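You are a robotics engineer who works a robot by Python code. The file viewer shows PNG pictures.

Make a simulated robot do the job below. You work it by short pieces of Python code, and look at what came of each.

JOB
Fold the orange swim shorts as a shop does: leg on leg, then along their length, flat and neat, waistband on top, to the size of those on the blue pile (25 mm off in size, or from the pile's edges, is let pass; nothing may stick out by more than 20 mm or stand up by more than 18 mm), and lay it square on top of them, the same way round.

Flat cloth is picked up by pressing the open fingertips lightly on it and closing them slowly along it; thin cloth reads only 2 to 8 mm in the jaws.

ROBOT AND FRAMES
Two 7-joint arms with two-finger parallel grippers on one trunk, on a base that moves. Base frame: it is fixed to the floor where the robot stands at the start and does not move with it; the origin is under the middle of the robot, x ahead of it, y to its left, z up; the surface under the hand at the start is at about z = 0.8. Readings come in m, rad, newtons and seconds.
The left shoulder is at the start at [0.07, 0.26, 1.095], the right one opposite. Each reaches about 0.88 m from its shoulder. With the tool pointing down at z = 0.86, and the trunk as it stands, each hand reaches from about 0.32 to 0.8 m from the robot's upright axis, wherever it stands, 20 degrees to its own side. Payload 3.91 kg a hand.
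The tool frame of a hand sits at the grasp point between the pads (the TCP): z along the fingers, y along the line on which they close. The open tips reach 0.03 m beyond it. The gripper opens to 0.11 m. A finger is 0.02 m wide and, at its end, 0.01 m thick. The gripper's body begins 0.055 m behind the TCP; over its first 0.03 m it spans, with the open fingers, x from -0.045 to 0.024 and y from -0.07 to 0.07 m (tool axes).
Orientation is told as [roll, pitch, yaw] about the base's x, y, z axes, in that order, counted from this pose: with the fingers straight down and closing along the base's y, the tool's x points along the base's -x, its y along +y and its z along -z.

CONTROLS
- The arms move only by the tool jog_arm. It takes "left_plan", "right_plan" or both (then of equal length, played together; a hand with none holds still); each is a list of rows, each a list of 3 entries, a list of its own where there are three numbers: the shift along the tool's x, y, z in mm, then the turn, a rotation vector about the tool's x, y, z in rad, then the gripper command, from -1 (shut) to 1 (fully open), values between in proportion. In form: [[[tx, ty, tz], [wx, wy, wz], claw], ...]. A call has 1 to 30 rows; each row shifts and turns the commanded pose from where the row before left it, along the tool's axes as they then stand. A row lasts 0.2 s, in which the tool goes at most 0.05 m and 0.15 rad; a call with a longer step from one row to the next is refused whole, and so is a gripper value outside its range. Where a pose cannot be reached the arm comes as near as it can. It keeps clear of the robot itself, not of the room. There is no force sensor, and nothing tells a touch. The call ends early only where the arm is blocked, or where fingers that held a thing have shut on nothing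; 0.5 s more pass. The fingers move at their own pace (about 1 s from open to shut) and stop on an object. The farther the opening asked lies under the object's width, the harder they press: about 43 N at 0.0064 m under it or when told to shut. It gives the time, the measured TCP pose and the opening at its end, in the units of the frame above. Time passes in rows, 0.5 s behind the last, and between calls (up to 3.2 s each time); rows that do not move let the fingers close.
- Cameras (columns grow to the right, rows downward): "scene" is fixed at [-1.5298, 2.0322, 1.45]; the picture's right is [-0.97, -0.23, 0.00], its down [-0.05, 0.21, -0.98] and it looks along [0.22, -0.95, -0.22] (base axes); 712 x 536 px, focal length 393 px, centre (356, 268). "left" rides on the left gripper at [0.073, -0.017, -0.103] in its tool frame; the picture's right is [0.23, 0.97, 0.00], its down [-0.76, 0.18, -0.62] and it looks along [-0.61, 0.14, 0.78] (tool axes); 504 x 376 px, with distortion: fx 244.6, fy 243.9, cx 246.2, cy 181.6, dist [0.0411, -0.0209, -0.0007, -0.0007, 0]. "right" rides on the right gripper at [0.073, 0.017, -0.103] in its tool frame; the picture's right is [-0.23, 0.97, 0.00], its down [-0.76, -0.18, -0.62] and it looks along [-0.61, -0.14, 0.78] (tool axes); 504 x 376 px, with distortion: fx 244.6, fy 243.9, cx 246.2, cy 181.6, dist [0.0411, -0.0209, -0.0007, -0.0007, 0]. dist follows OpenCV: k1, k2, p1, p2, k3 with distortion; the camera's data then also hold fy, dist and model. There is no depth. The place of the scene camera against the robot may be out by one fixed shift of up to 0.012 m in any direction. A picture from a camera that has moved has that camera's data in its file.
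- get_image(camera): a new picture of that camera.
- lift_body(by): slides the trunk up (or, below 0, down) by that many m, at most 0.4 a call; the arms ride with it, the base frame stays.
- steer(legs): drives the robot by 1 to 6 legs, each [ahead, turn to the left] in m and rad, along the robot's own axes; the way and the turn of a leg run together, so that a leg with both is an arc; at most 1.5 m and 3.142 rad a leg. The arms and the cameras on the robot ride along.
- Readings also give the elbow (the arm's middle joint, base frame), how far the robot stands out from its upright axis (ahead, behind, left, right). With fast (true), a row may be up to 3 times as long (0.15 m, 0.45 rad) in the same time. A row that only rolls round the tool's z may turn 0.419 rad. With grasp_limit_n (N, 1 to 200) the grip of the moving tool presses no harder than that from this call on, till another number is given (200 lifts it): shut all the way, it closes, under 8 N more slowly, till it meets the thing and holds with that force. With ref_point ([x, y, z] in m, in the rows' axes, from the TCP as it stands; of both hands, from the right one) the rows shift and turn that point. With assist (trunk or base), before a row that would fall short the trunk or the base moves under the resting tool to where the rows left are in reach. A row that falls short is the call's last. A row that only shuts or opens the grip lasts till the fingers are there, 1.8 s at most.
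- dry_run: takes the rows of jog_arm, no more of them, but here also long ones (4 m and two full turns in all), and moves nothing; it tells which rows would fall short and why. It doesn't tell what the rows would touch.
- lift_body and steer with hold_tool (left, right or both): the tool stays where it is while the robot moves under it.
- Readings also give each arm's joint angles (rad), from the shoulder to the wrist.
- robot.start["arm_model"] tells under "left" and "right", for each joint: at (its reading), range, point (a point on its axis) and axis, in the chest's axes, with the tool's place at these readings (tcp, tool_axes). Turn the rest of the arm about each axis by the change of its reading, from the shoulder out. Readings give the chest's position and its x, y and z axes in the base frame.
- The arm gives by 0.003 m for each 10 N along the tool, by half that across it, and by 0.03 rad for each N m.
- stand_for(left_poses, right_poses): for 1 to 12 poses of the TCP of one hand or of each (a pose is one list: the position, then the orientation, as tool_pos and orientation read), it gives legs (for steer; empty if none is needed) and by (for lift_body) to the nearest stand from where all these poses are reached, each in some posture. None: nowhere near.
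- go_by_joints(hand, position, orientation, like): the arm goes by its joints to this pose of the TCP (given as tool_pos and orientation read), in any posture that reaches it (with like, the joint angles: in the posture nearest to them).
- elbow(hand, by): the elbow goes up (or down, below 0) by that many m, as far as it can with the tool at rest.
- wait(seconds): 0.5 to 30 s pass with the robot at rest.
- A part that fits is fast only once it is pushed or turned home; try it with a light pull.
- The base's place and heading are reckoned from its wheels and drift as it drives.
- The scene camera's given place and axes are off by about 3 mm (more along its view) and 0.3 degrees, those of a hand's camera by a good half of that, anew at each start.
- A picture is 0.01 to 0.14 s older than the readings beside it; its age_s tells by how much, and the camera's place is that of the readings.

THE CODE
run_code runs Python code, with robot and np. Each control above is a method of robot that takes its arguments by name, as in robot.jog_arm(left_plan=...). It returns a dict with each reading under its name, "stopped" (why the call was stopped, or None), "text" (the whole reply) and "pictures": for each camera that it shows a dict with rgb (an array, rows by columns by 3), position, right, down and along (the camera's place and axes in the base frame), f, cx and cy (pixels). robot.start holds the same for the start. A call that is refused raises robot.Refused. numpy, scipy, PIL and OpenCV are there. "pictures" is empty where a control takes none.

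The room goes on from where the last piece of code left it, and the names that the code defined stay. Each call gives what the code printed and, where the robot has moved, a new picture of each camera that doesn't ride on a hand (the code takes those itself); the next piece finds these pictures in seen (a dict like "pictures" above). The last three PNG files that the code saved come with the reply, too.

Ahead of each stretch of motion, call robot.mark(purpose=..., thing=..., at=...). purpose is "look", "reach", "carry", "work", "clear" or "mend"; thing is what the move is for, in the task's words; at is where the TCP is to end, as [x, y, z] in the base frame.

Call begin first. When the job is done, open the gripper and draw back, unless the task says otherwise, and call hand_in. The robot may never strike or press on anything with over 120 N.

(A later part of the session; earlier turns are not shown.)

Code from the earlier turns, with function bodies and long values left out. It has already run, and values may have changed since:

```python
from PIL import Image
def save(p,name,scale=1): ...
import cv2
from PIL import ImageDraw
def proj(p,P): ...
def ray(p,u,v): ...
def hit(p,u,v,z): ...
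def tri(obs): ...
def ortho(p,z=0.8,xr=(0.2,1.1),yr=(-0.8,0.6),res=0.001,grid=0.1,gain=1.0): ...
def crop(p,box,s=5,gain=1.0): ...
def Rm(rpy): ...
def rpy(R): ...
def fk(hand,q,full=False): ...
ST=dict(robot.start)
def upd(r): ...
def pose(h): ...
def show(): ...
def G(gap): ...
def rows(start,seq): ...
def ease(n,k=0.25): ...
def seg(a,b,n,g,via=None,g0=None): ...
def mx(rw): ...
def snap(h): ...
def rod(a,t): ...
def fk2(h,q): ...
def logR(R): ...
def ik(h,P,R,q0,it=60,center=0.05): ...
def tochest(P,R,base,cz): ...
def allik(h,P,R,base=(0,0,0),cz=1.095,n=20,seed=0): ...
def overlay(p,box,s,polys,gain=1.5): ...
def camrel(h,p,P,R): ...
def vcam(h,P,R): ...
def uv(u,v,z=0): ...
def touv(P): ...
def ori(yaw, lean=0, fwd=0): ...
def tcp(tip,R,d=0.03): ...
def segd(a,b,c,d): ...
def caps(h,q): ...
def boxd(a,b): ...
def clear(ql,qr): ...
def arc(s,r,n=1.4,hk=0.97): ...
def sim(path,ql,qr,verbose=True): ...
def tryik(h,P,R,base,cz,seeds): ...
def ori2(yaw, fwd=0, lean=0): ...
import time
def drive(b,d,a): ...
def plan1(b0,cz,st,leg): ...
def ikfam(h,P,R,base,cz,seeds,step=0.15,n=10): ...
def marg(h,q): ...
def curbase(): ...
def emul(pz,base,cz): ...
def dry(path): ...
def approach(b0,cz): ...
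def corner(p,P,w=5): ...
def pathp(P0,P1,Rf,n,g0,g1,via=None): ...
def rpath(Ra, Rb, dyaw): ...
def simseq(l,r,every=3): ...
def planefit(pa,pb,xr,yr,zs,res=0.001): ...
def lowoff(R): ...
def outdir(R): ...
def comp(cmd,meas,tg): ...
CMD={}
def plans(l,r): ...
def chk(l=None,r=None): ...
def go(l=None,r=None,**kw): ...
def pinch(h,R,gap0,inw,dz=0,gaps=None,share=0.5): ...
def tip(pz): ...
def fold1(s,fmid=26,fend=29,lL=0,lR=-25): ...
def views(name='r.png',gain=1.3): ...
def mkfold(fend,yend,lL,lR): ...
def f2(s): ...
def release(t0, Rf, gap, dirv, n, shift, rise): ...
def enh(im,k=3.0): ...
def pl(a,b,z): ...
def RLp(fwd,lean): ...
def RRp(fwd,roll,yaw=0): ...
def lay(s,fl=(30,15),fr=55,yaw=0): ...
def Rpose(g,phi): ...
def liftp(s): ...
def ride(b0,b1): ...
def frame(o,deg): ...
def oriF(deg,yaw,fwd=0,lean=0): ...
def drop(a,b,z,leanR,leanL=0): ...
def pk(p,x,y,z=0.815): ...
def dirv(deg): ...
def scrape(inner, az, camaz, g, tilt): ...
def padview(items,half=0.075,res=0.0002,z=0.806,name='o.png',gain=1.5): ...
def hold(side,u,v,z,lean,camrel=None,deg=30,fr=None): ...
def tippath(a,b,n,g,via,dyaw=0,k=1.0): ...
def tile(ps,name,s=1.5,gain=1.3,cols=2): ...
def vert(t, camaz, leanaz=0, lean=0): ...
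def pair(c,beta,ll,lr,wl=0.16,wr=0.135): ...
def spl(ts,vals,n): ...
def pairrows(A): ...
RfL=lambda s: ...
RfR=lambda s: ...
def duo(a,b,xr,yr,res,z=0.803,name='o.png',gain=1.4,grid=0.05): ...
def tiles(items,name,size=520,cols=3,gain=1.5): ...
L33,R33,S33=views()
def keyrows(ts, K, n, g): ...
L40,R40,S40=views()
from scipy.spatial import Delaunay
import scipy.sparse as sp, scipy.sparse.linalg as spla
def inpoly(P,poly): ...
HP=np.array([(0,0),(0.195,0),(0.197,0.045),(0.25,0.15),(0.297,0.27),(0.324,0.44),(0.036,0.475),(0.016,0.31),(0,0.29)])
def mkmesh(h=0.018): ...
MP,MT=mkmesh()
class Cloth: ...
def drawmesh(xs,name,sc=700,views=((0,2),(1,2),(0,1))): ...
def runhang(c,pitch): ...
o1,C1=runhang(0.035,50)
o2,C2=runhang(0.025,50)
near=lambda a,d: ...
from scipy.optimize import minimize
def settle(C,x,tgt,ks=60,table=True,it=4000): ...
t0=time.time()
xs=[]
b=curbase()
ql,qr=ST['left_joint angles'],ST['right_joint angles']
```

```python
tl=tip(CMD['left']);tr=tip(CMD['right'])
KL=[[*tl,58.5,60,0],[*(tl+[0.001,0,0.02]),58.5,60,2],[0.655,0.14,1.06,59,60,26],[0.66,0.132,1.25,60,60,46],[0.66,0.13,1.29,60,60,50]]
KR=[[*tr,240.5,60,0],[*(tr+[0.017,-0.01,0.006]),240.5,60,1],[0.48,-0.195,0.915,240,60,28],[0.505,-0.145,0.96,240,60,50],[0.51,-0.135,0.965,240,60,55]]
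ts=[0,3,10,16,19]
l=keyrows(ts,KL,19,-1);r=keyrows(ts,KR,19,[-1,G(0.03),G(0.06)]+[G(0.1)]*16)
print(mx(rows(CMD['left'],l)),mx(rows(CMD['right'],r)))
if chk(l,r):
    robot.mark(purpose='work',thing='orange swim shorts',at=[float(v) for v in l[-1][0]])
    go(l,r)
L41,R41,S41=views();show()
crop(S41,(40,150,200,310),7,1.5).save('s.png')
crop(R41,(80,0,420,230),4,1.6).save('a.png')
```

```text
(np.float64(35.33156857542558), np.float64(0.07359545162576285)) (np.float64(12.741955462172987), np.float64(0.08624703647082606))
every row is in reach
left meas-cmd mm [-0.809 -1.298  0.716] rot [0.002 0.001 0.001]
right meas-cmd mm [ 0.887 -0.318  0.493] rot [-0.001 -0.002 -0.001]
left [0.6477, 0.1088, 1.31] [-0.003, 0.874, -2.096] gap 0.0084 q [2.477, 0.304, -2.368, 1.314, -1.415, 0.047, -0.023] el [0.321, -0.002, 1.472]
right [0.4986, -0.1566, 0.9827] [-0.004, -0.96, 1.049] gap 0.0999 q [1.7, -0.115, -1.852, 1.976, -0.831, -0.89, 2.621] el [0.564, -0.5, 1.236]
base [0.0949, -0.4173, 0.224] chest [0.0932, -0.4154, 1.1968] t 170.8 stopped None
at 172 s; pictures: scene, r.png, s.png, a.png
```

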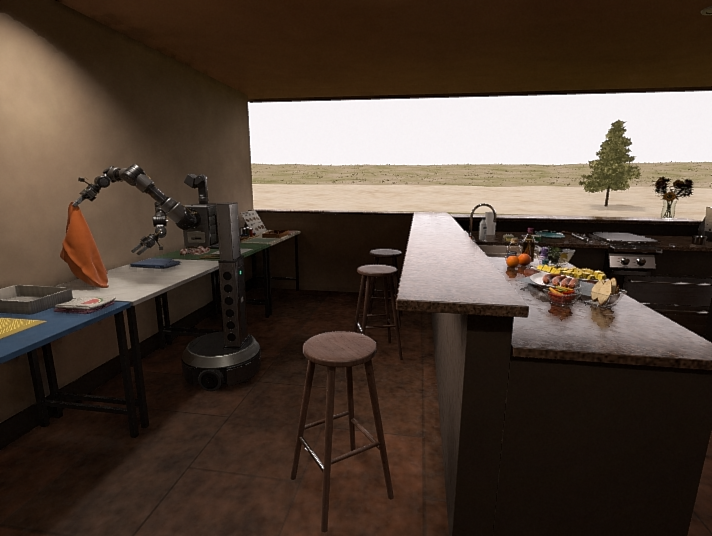

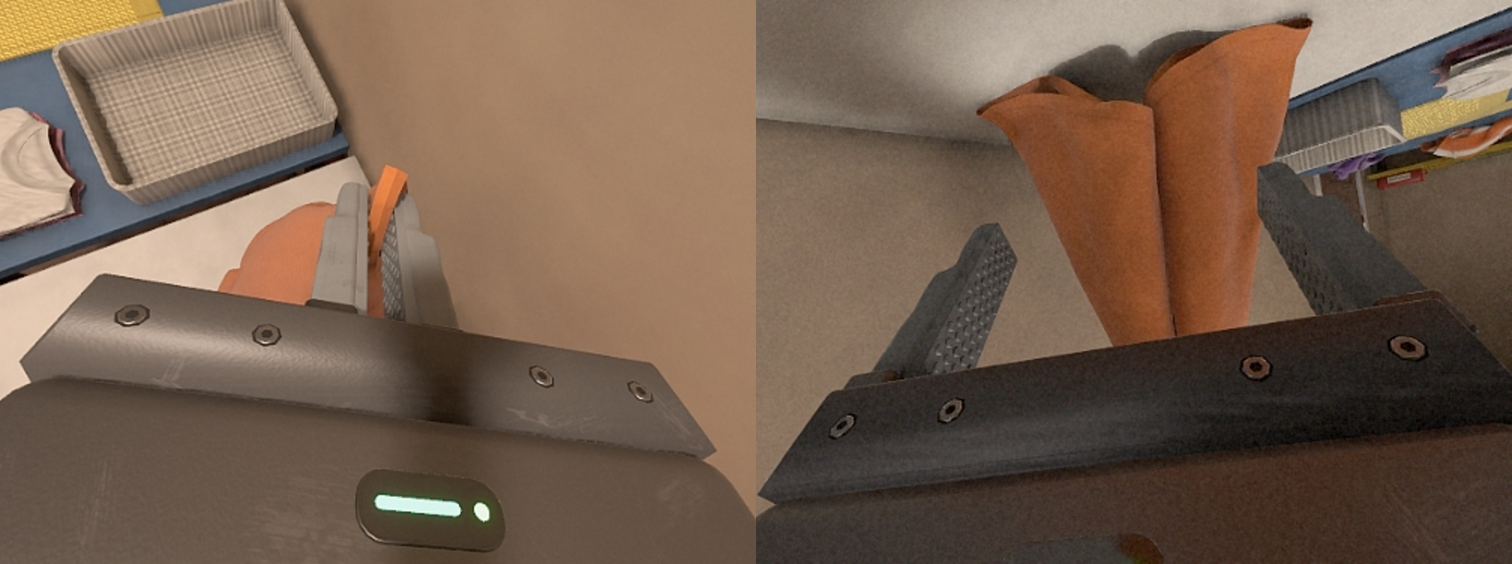

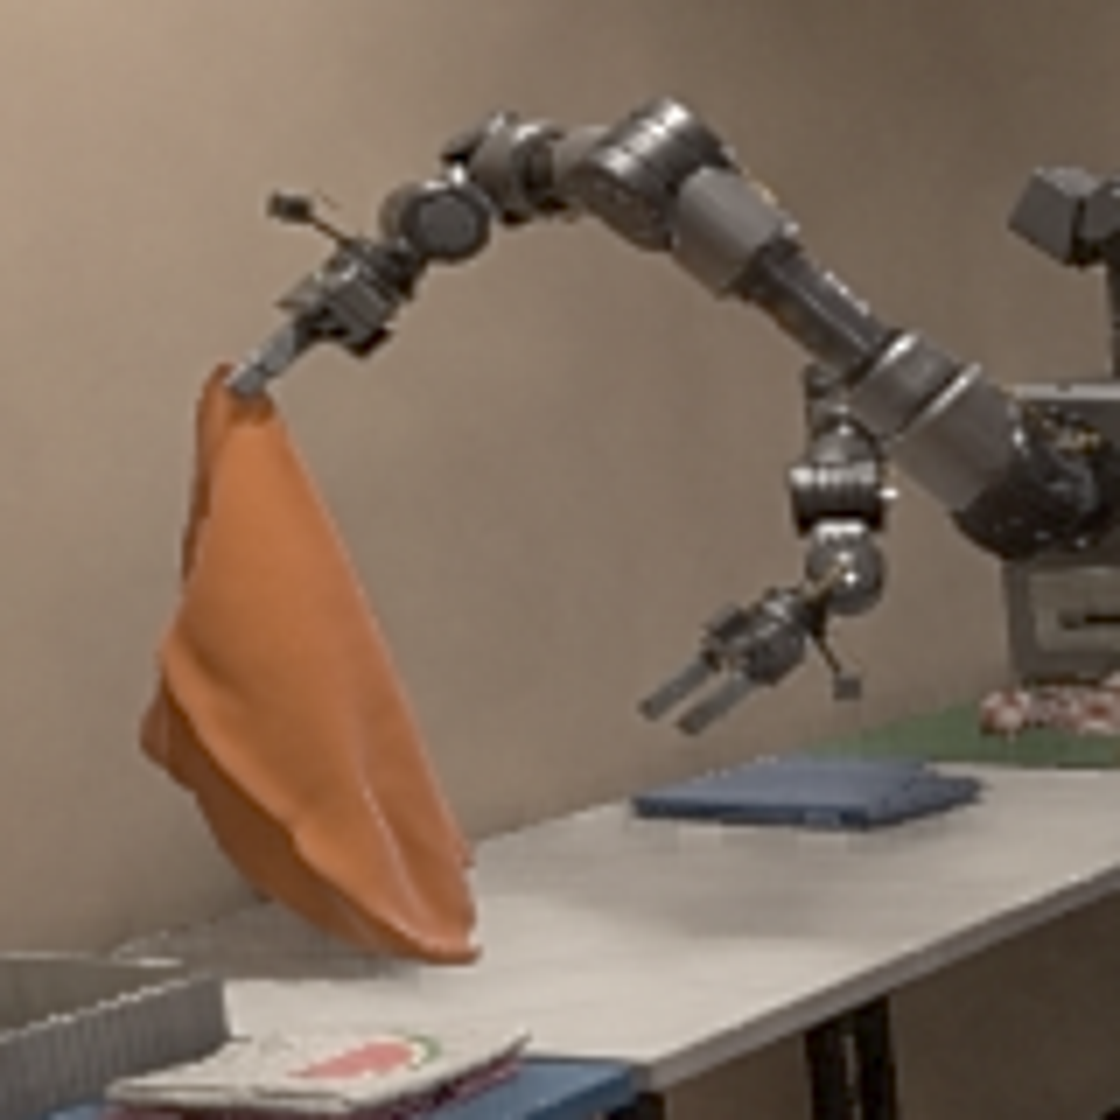

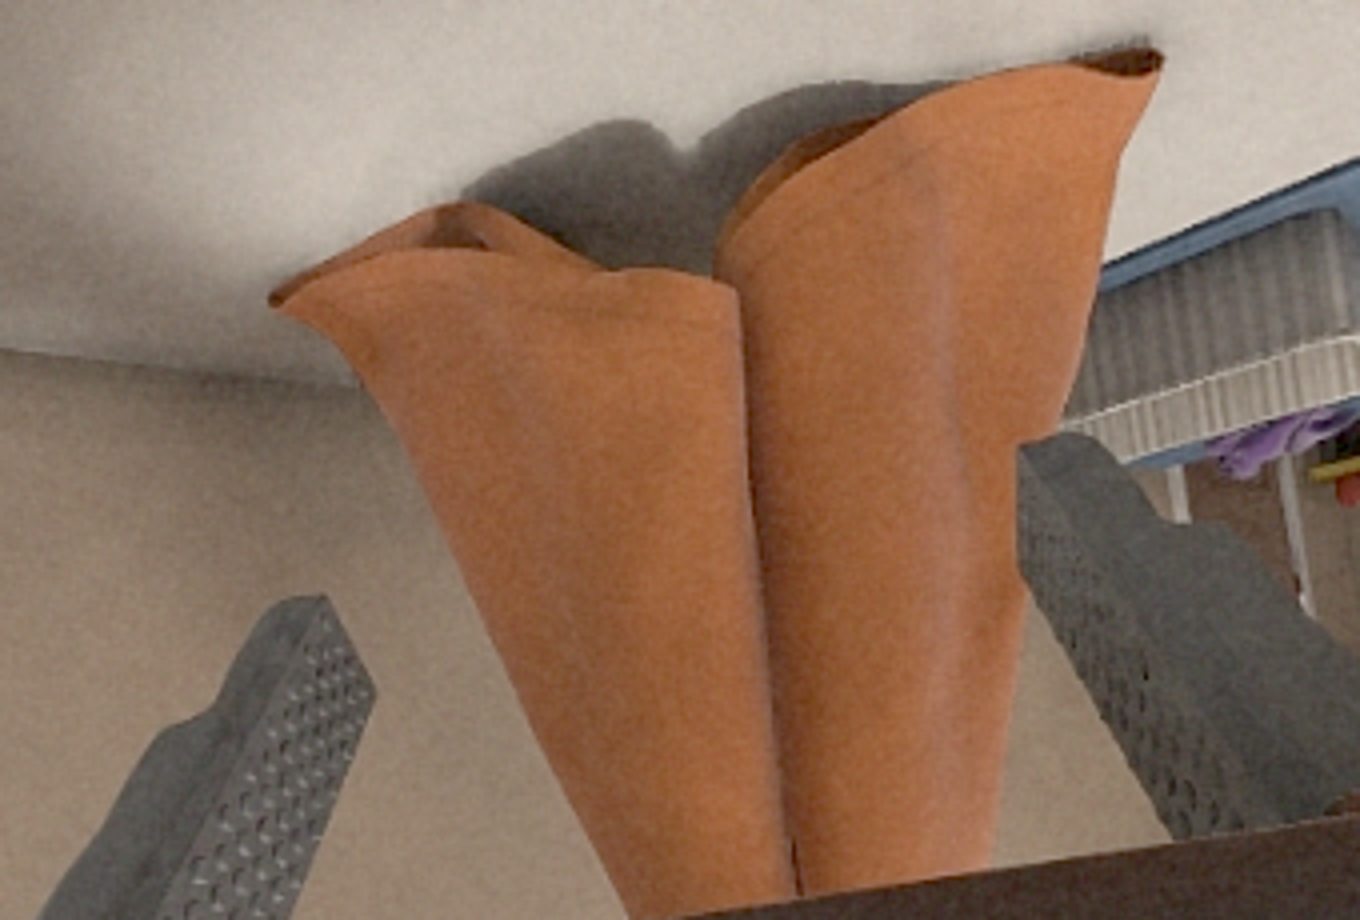

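```python
f=lambda u,v:(80+u/4,v/4)
for k,(u,v) in dict(Tout=(270,300),Bout=(1162,60),Tsh=(630,120),notch=(685,150),Bsh=(830,80),Tlow=(460,203)).items():print(k,hit(R41,*f(u,v),0.801).round(3))
g=lambda u,v:(40+u/7,150+v/7)
for X in (tip(pose('left')),tip(pose('right'))):print('scene check',(np.array(proj(S41,X))-[40,150])*7)
for nm,a,b_ in (('Tcorner',(738,292),(470,862)),):
    print(nm,tri([(R41,*f(*a)),(S41,*g(*b_))]))
for nm,a in (('Tcorner',(738,292)),('valley mid',(760,560)),('valley top',(797,890))):
    d=ray(R41,*f(*a));print(nm)
    for t in (0.25,0.3,0.35,0.4):
        X=R41['position']+t*d;print('  ',X.round(3),((np.array(proj(S41,X))-[40,150])*7).round())
crop(S41,(55,195,120,295),13,1.6).save('b.png')
crop(R41,(190,10,330,130),10,1.9).save('a.png')
tiles([(L40,255,130,60),(L41,255,130,60)],'c.png',700,2,1.7)
```

```text
Tout [ 0.774 -0.011  0.801]
Bout [0.474 0.157 0.801]
Tsh [0.606 0.019 0.801]
notch [0.606 0.05  0.801]
Bsh [0.554 0.059 0.801]
Tlow [0.675 0.005 0.801]
scene check [212.626 404.146]
scene check [647.811 732.868]
Tcorner (array([0.577, 0.017, 0.869]), [np.float64(0.001430549412381344), np.float64(0.001430549412381587)])
Tcorner
   [ 0.537 -0.053  0.897] [565. 820.]
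   [ 0.56  -0.012  0.88 ] [511. 846.]
   [0.583 0.029 0.863] [456. 873.]
   [0.607 0.07  0.846] [399. 900.]
valley mid
   [ 0.549 -0.044  0.957] [538. 758.]
   [ 0.575 -0.001  0.952] [478. 771.]
   [0.6   0.041 0.947] [415. 784.]
   [0.626 0.084 0.942] [352. 798.]
valley top
   [ 0.551 -0.052  1.04 ] [531. 668.]
   [ 0.577 -0.011  1.052] [469. 661.]
   [0.603 0.031 1.063] [405. 655.]
   [0.629 0.072 1.075] [339. 648.]
at 172 s; pictures: b.png, a.png, c.png
```

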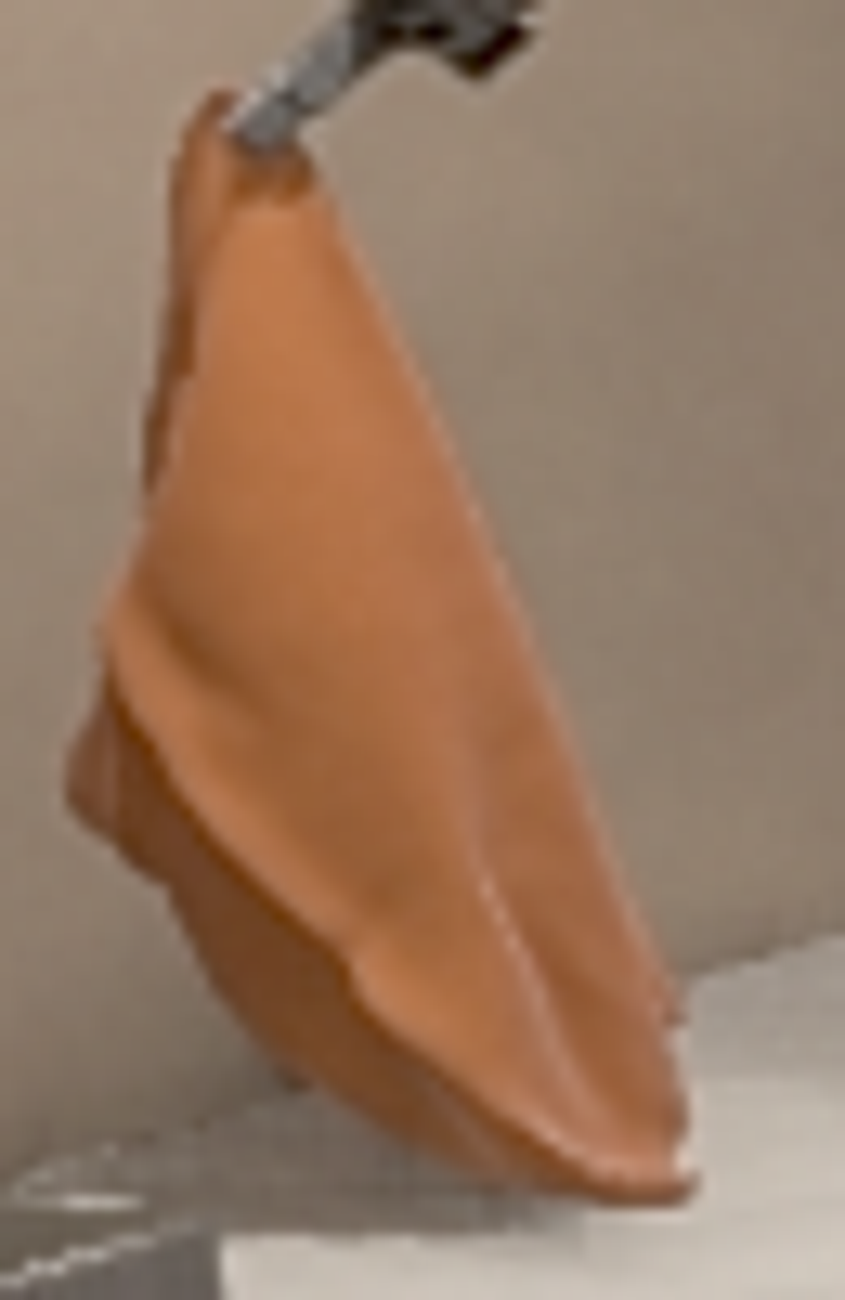

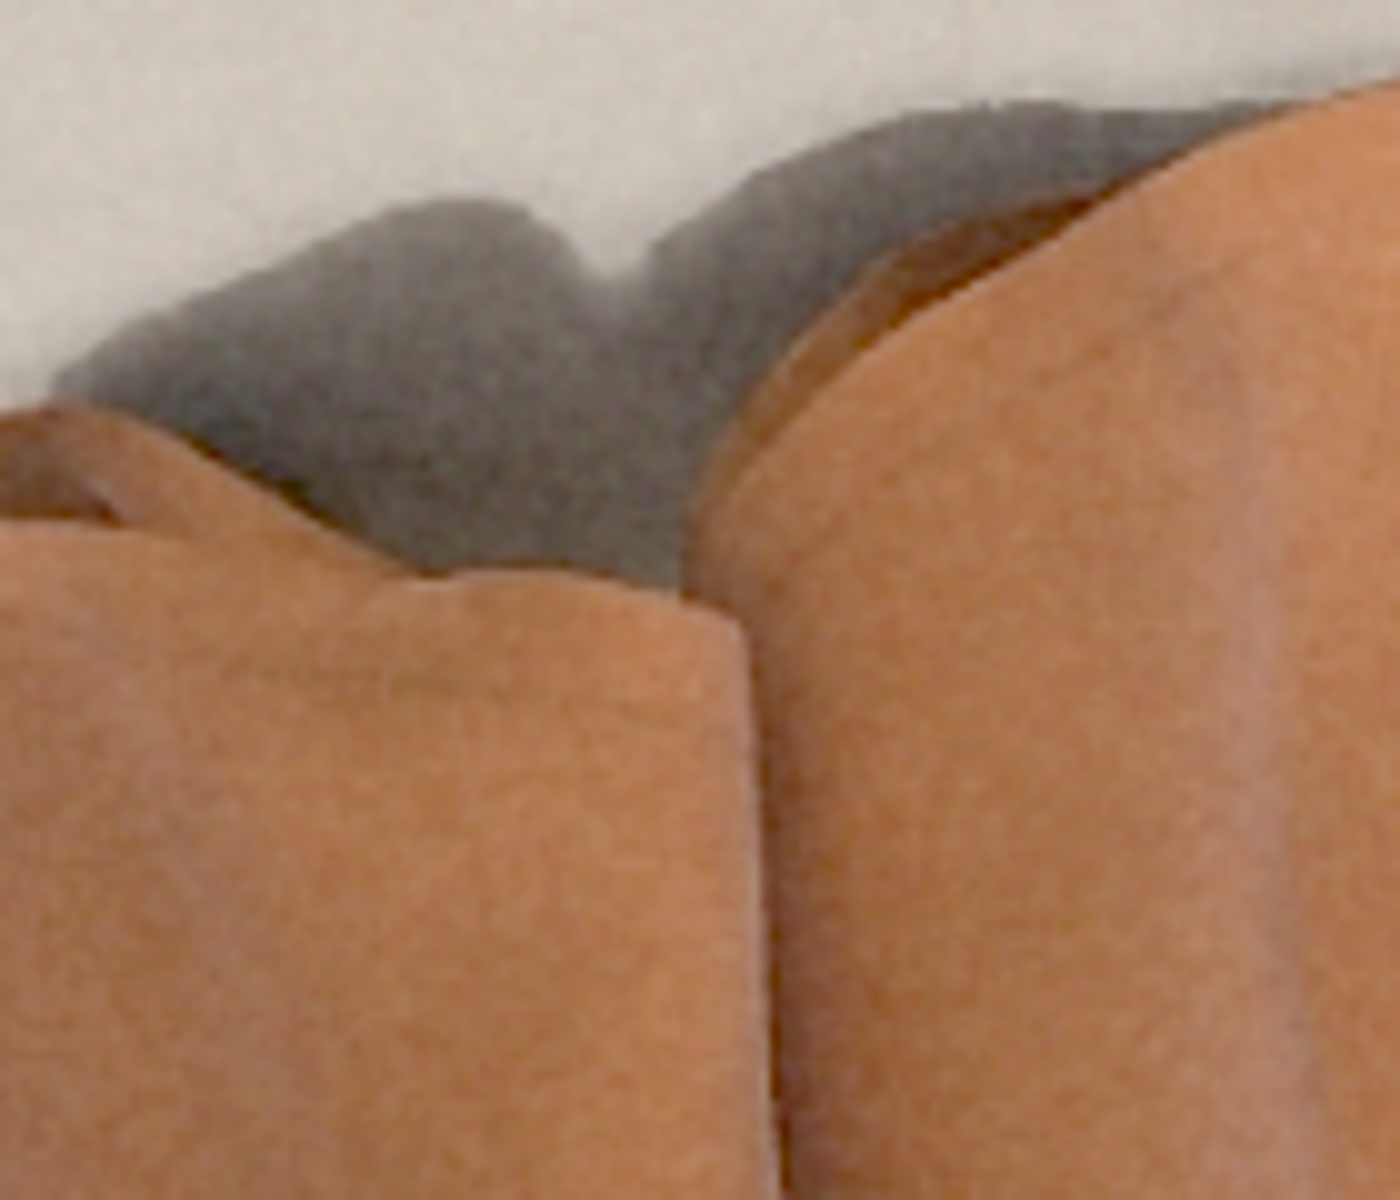

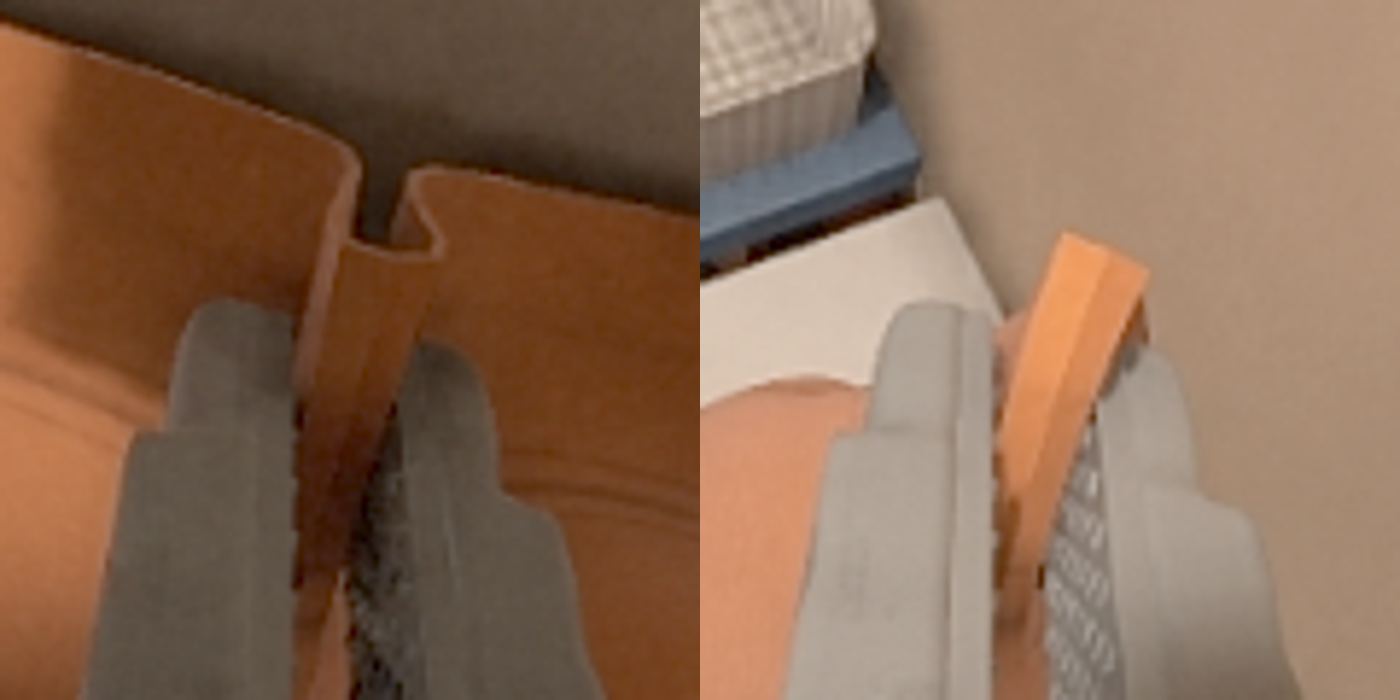

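```python
l=seg(CMD['left'],vert((0.655,0.125,1.37),60,60,58),7,-1)
r=seg(CMD['right'],vert((0.515,-0.125,1.03),240,60,62),7,G(0.1))
if chk(l,r):go(l,r)
L42,R42,S42=views();show()
crop(S42,(40,150,200,310),7,1.5).save('s.png')
crop(R42,(80,0,420,230),4,1.6).save('a.png')
```

```text
every row is in reach
left meas-cmd mm [-0.179 -1.767  0.202] rot [-0.002 -0.     0.002]
right meas-cmd mm [-0.056 -0.96  -0.184] rot [-0.003  0.002 -0.   ]
left [0.6421, 0.1012, 1.3861] [0.002, 1.011, -2.091] gap 0.0084 q [2.569, 0.23, -2.412, 1.243, -1.424, 0.038, -0.087] el [0.305, -0.033, 1.499]
right [0.5017, -0.1489, 1.0439] [0.0, -1.079, 1.047] gap 0.0999 q [1.785, -0.098, -1.787, 2.023, -0.845, -0.929, 2.662] el [0.561, -0.507, 1.271]
base [0.0949, -0.4173, 0.224] chest [0.0932, -0.4154, 1.1979] t 175.0 stopped None
at 176 s; pictures: scene, r.png, s.png, a.png
```

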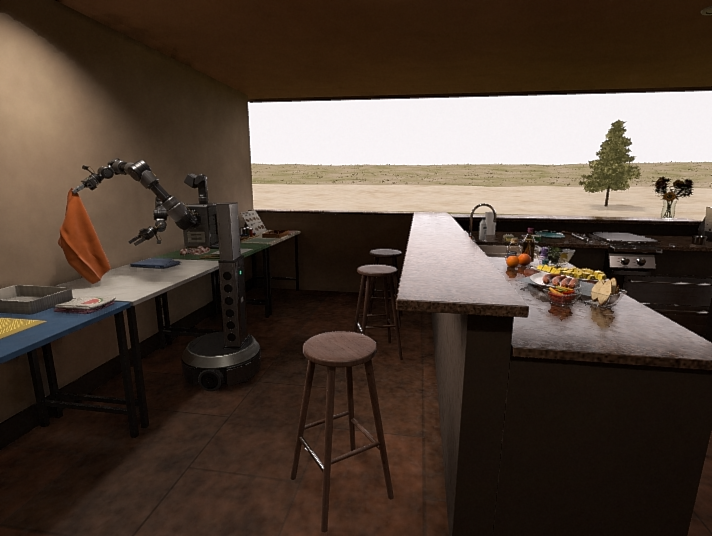

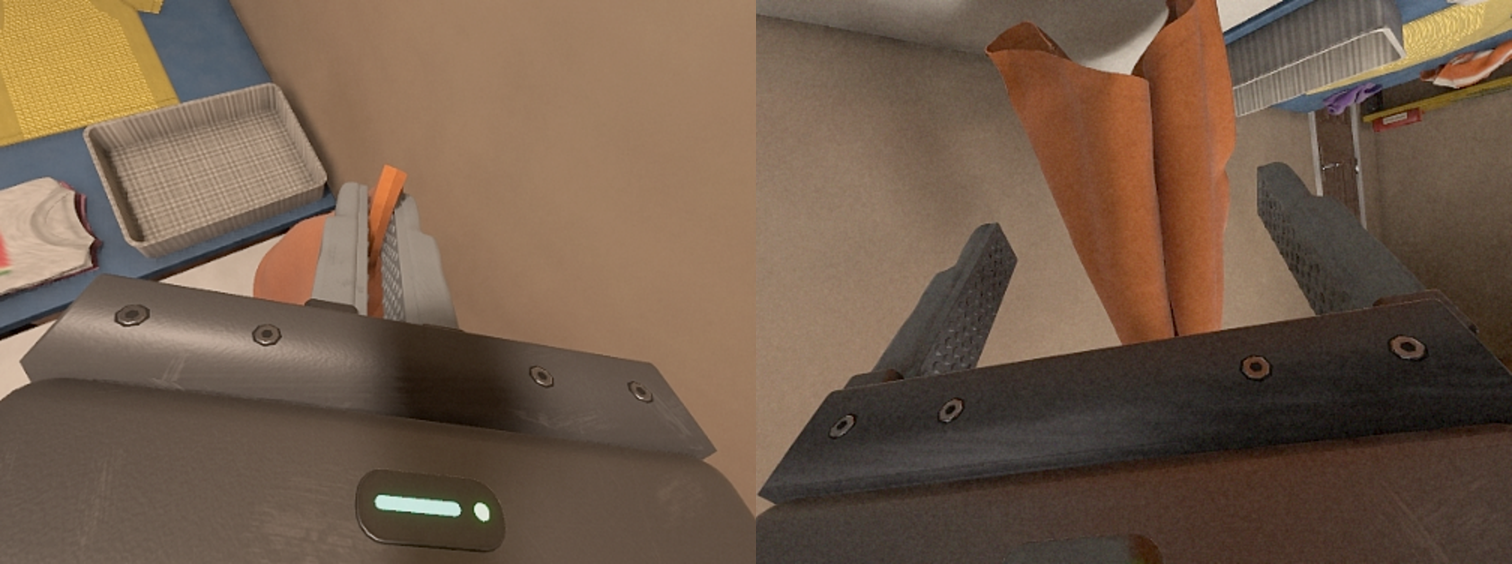

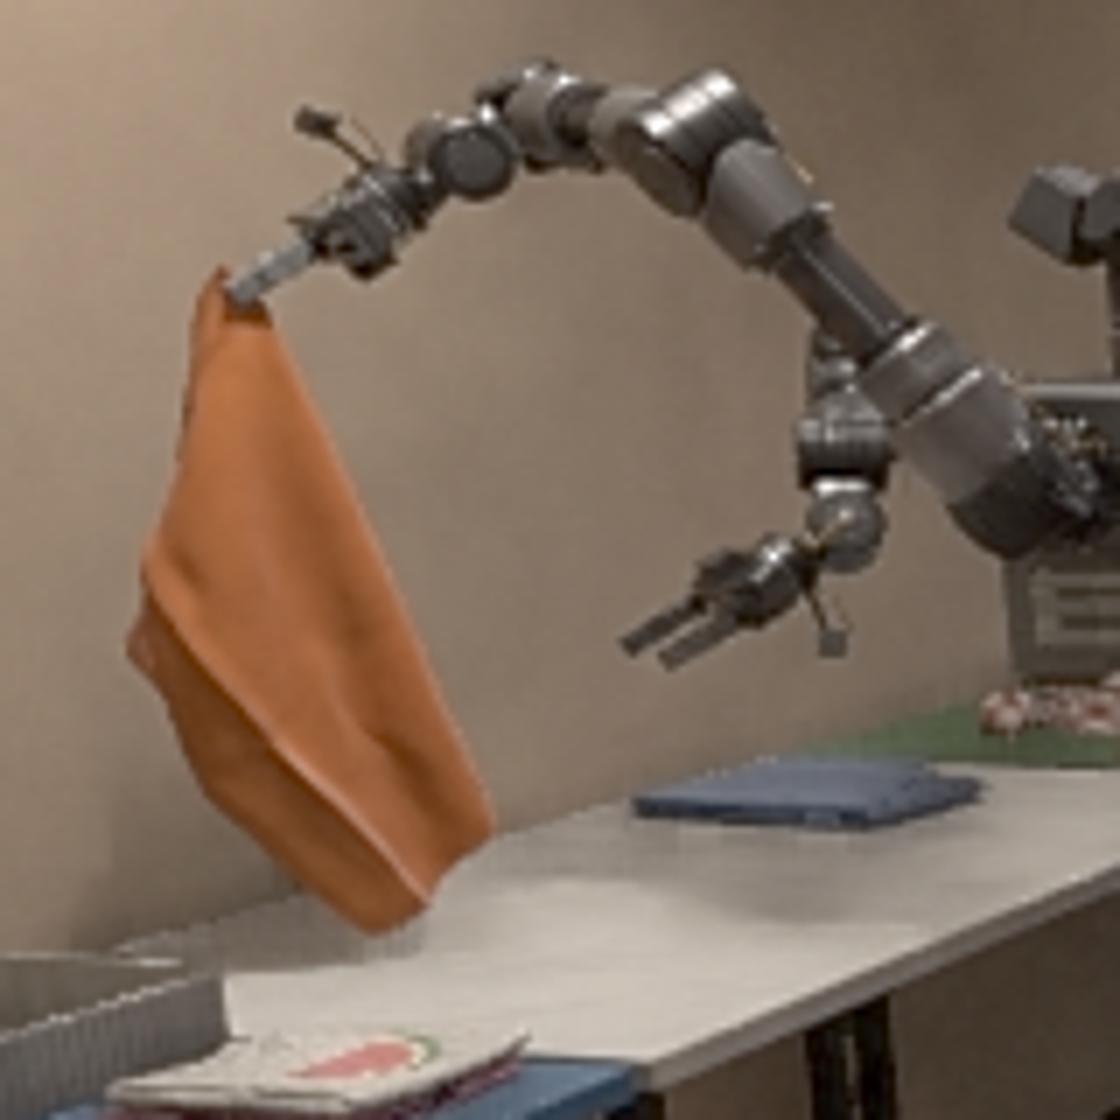

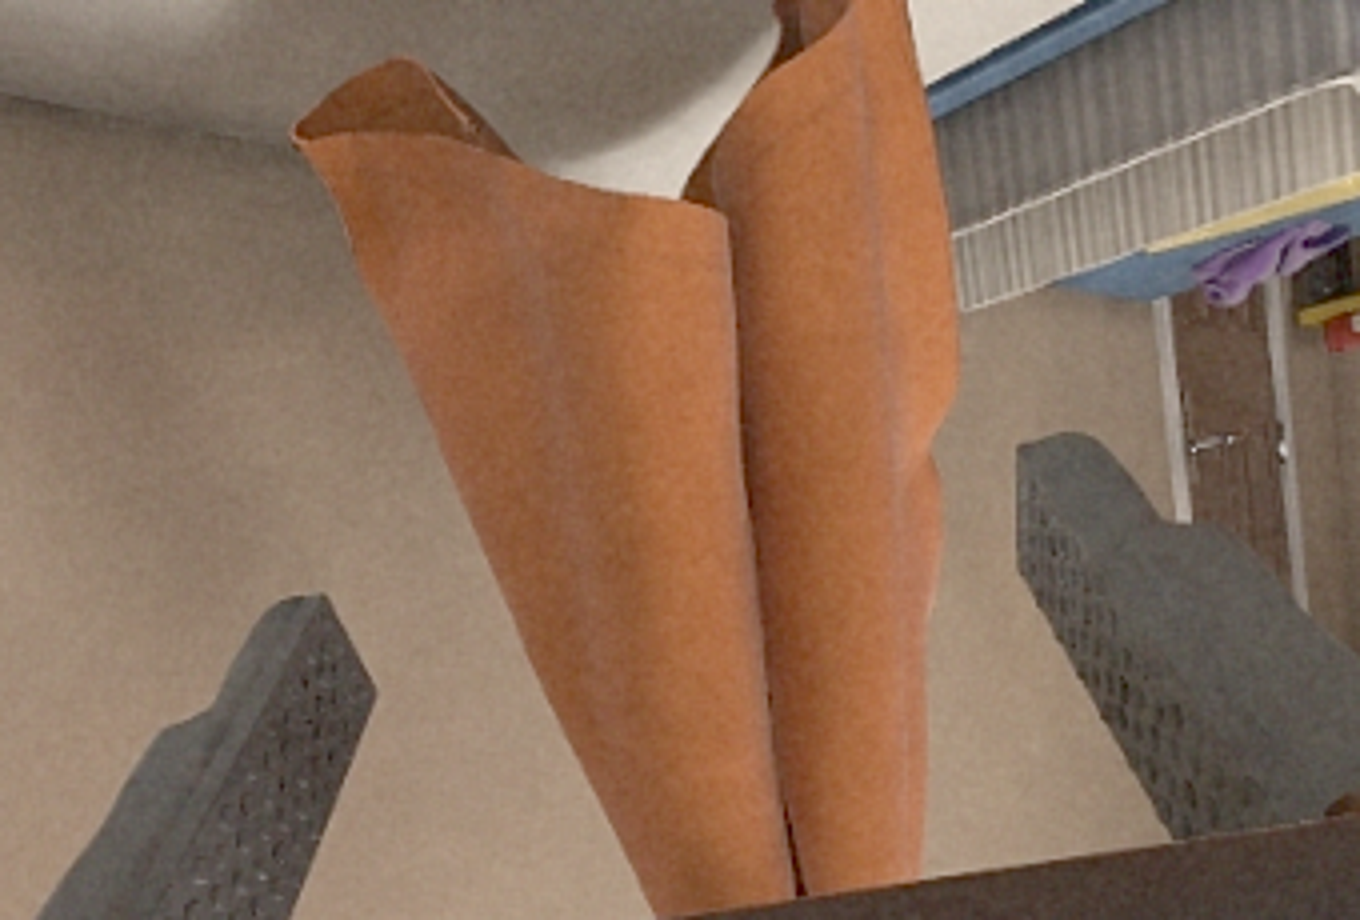

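```python
f=lambda u,v:(80+u/4,v/4);g=lambda u,v:(40+(u-12)/7,150+(v+14)/7)
for X in (tip(pose('left')),tip(pose('right'))):print('scene check',(np.array(proj(S42,X))-[40,150])*7)
print(tri([(R42,*f(725,212)),(S42,*g(495,832))]))
print('Tout',tri([(R42,*f(292,135)),(S42,*g(300,880))]))
for nm,a in (('mid',(748,500)),('top',(797,890))):
    d=ray(R42,*f(*a));print(nm)
    for t in (0.22,0.26,0.3,0.34):
        X=R42['position']+t*d;print('  ',X.round(3),((np.array(proj(S42,X))-[40,150])*7+[12,-14]).round())
print(R42['position'])
crop(R42,(215,20,305,110),14,1.9).save('a.png')
crop(S42,(55,185,120,290),12,1.6).save('b.png')
```

```text
scene check [207.938 308.664]
scene check [628.21 667.58]
(array([0.57 , 0.021, 0.911]), [np.float64(0.02589305752223502), np.float64(0.025893057522234933)])
Tout (array([0.772, 0.033, 0.834]), [np.float64(0.001264338556016774), np.float64(0.0012643385560167611)])
mid
   [ 0.539 -0.06   1.02 ] [564. 674.]
   [ 0.559 -0.026  1.019] [516. 681.]
   [0.58  0.008 1.017] [466. 688.]
   [0.601 0.043 1.015] [415. 696.]
top
   [ 0.536 -0.074  1.105] [567. 581.]
   [ 0.556 -0.043  1.119] [518. 570.]
   [ 0.577 -0.011  1.133] [469. 558.]
   [0.597 0.021 1.147] [418. 547.]
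[ 0.425 -0.248  1.029]
at 176 s; pictures: a.png, b.png
```

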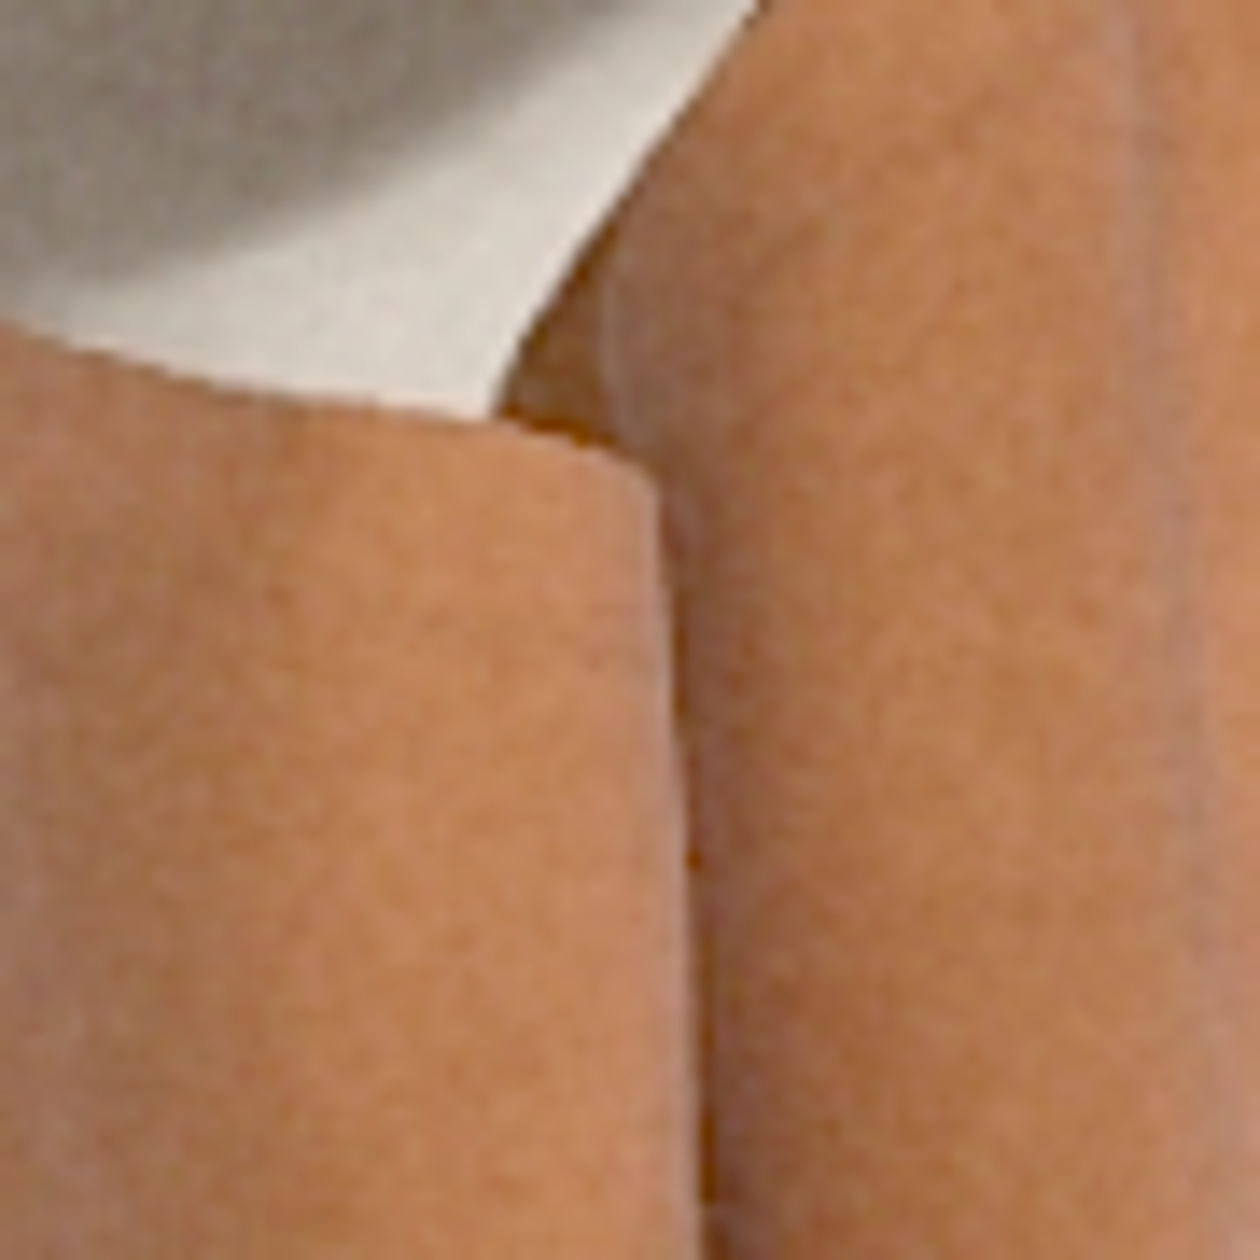

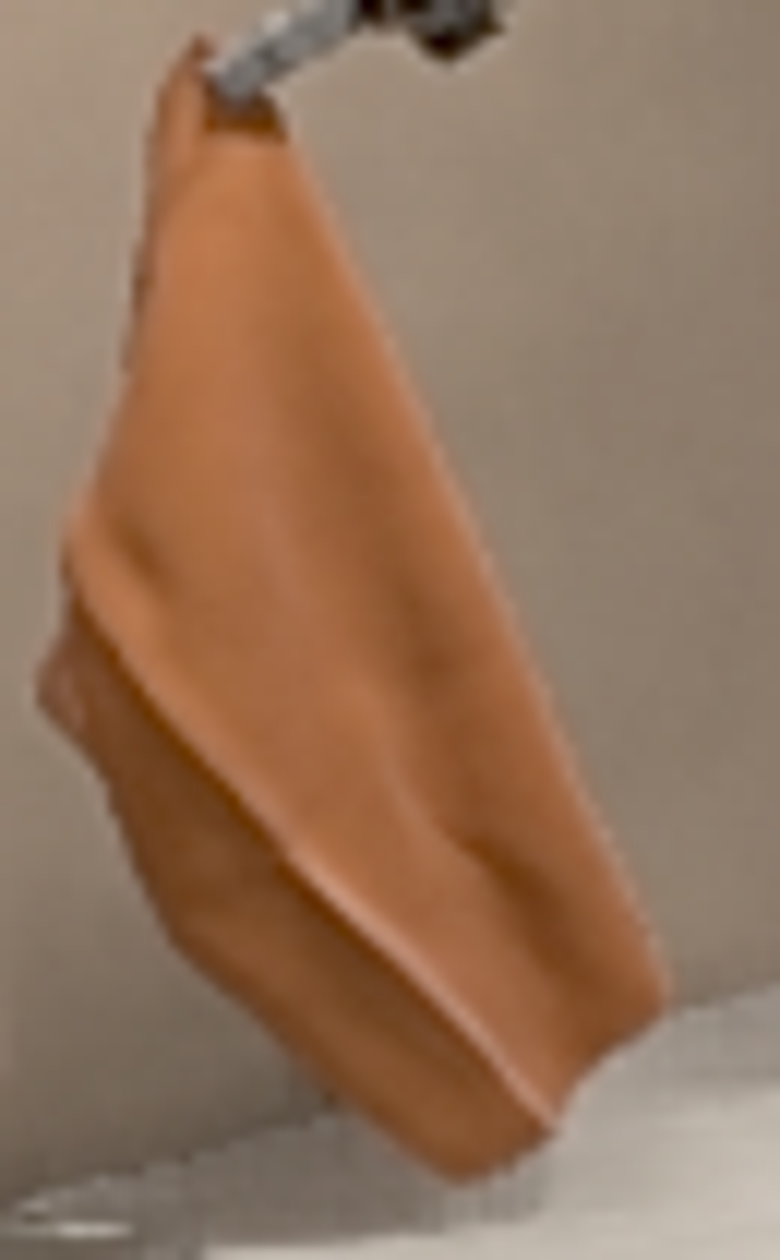

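```python
r=seg(CMD['right'],vert((0.53,-0.075,0.925),240,60,74),7,G(0.1))
print(r[-1][0]+r[-1][1]@[0.073,0.017,-0.103]);simseq(None,r,3)
if chk(None,r):
    robot.mark(purpose='reach',thing='orange swim shorts',at=[float(v) for v in r[-1][0]])
    go(None,r)
L43,R43,S43=views();show()
crop(S43,(40,150,200,310),7,1.5).save('s.png')
crop(R43,(80,0,420,230),4,1.6).save('a.png')
```

```text
[ 0.441 -0.195  0.891]
 0 L 0.000 0.00 [ 2.56  0.25 -2.38  1.24 -1.45  0.01 -0.1 ] R 0.000 0.00 [ 1.42 -0.05 -1.46  1.99 -1.06 -1.06  2.36] arm 0.208 chest 0.148
 3 L 0.000 0.00 [ 2.56  0.25 -2.38  1.24 -1.45  0.01 -0.1 ] R 0.000 0.00 [ 1.21  0.01 -1.67  1.89 -0.08 -1.11  1.45] arm 0.233 chest 0.155
 6 L 0.000 0.00 [ 2.56  0.25 -2.38  1.24 -1.45  0.01 -0.1 ] R 0.000 0.00 [ 1.   -0.02 -1.73  1.73  0.4  -0.94  0.95] arm 0.252 chest 0.164
every row is in reach
left meas-cmd mm [-0.179 -1.267 -0.198] rot [-0.003  0.001  0.002]
right meas-cmd mm [ 0.319 -0.526 -0.069] rot [-0.001  0.001 -0.002]
left [0.6421, 0.1017, 1.3857] [0.002, 1.009, -2.091] gap 0.0084 q [2.569, 0.229, -2.412, 1.239, -1.424, 0.04, -0.093] el [0.305, -0.033, 1.498]
right [0.5159, -0.1005, 0.9332] [0.003, -1.29, 1.042] gap 0.0999 q [1.573, -0.232, -2.327, 1.738, 0.361, -1.084, 1.868] el [0.548, -0.467, 1.176]
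base [0.0949, -0.4173, 0.224] chest [0.0931, -0.4151, 1.1966] t 179.0 stopped None
at 179 s; pictures: scene, r.png, s.png, a.png
```

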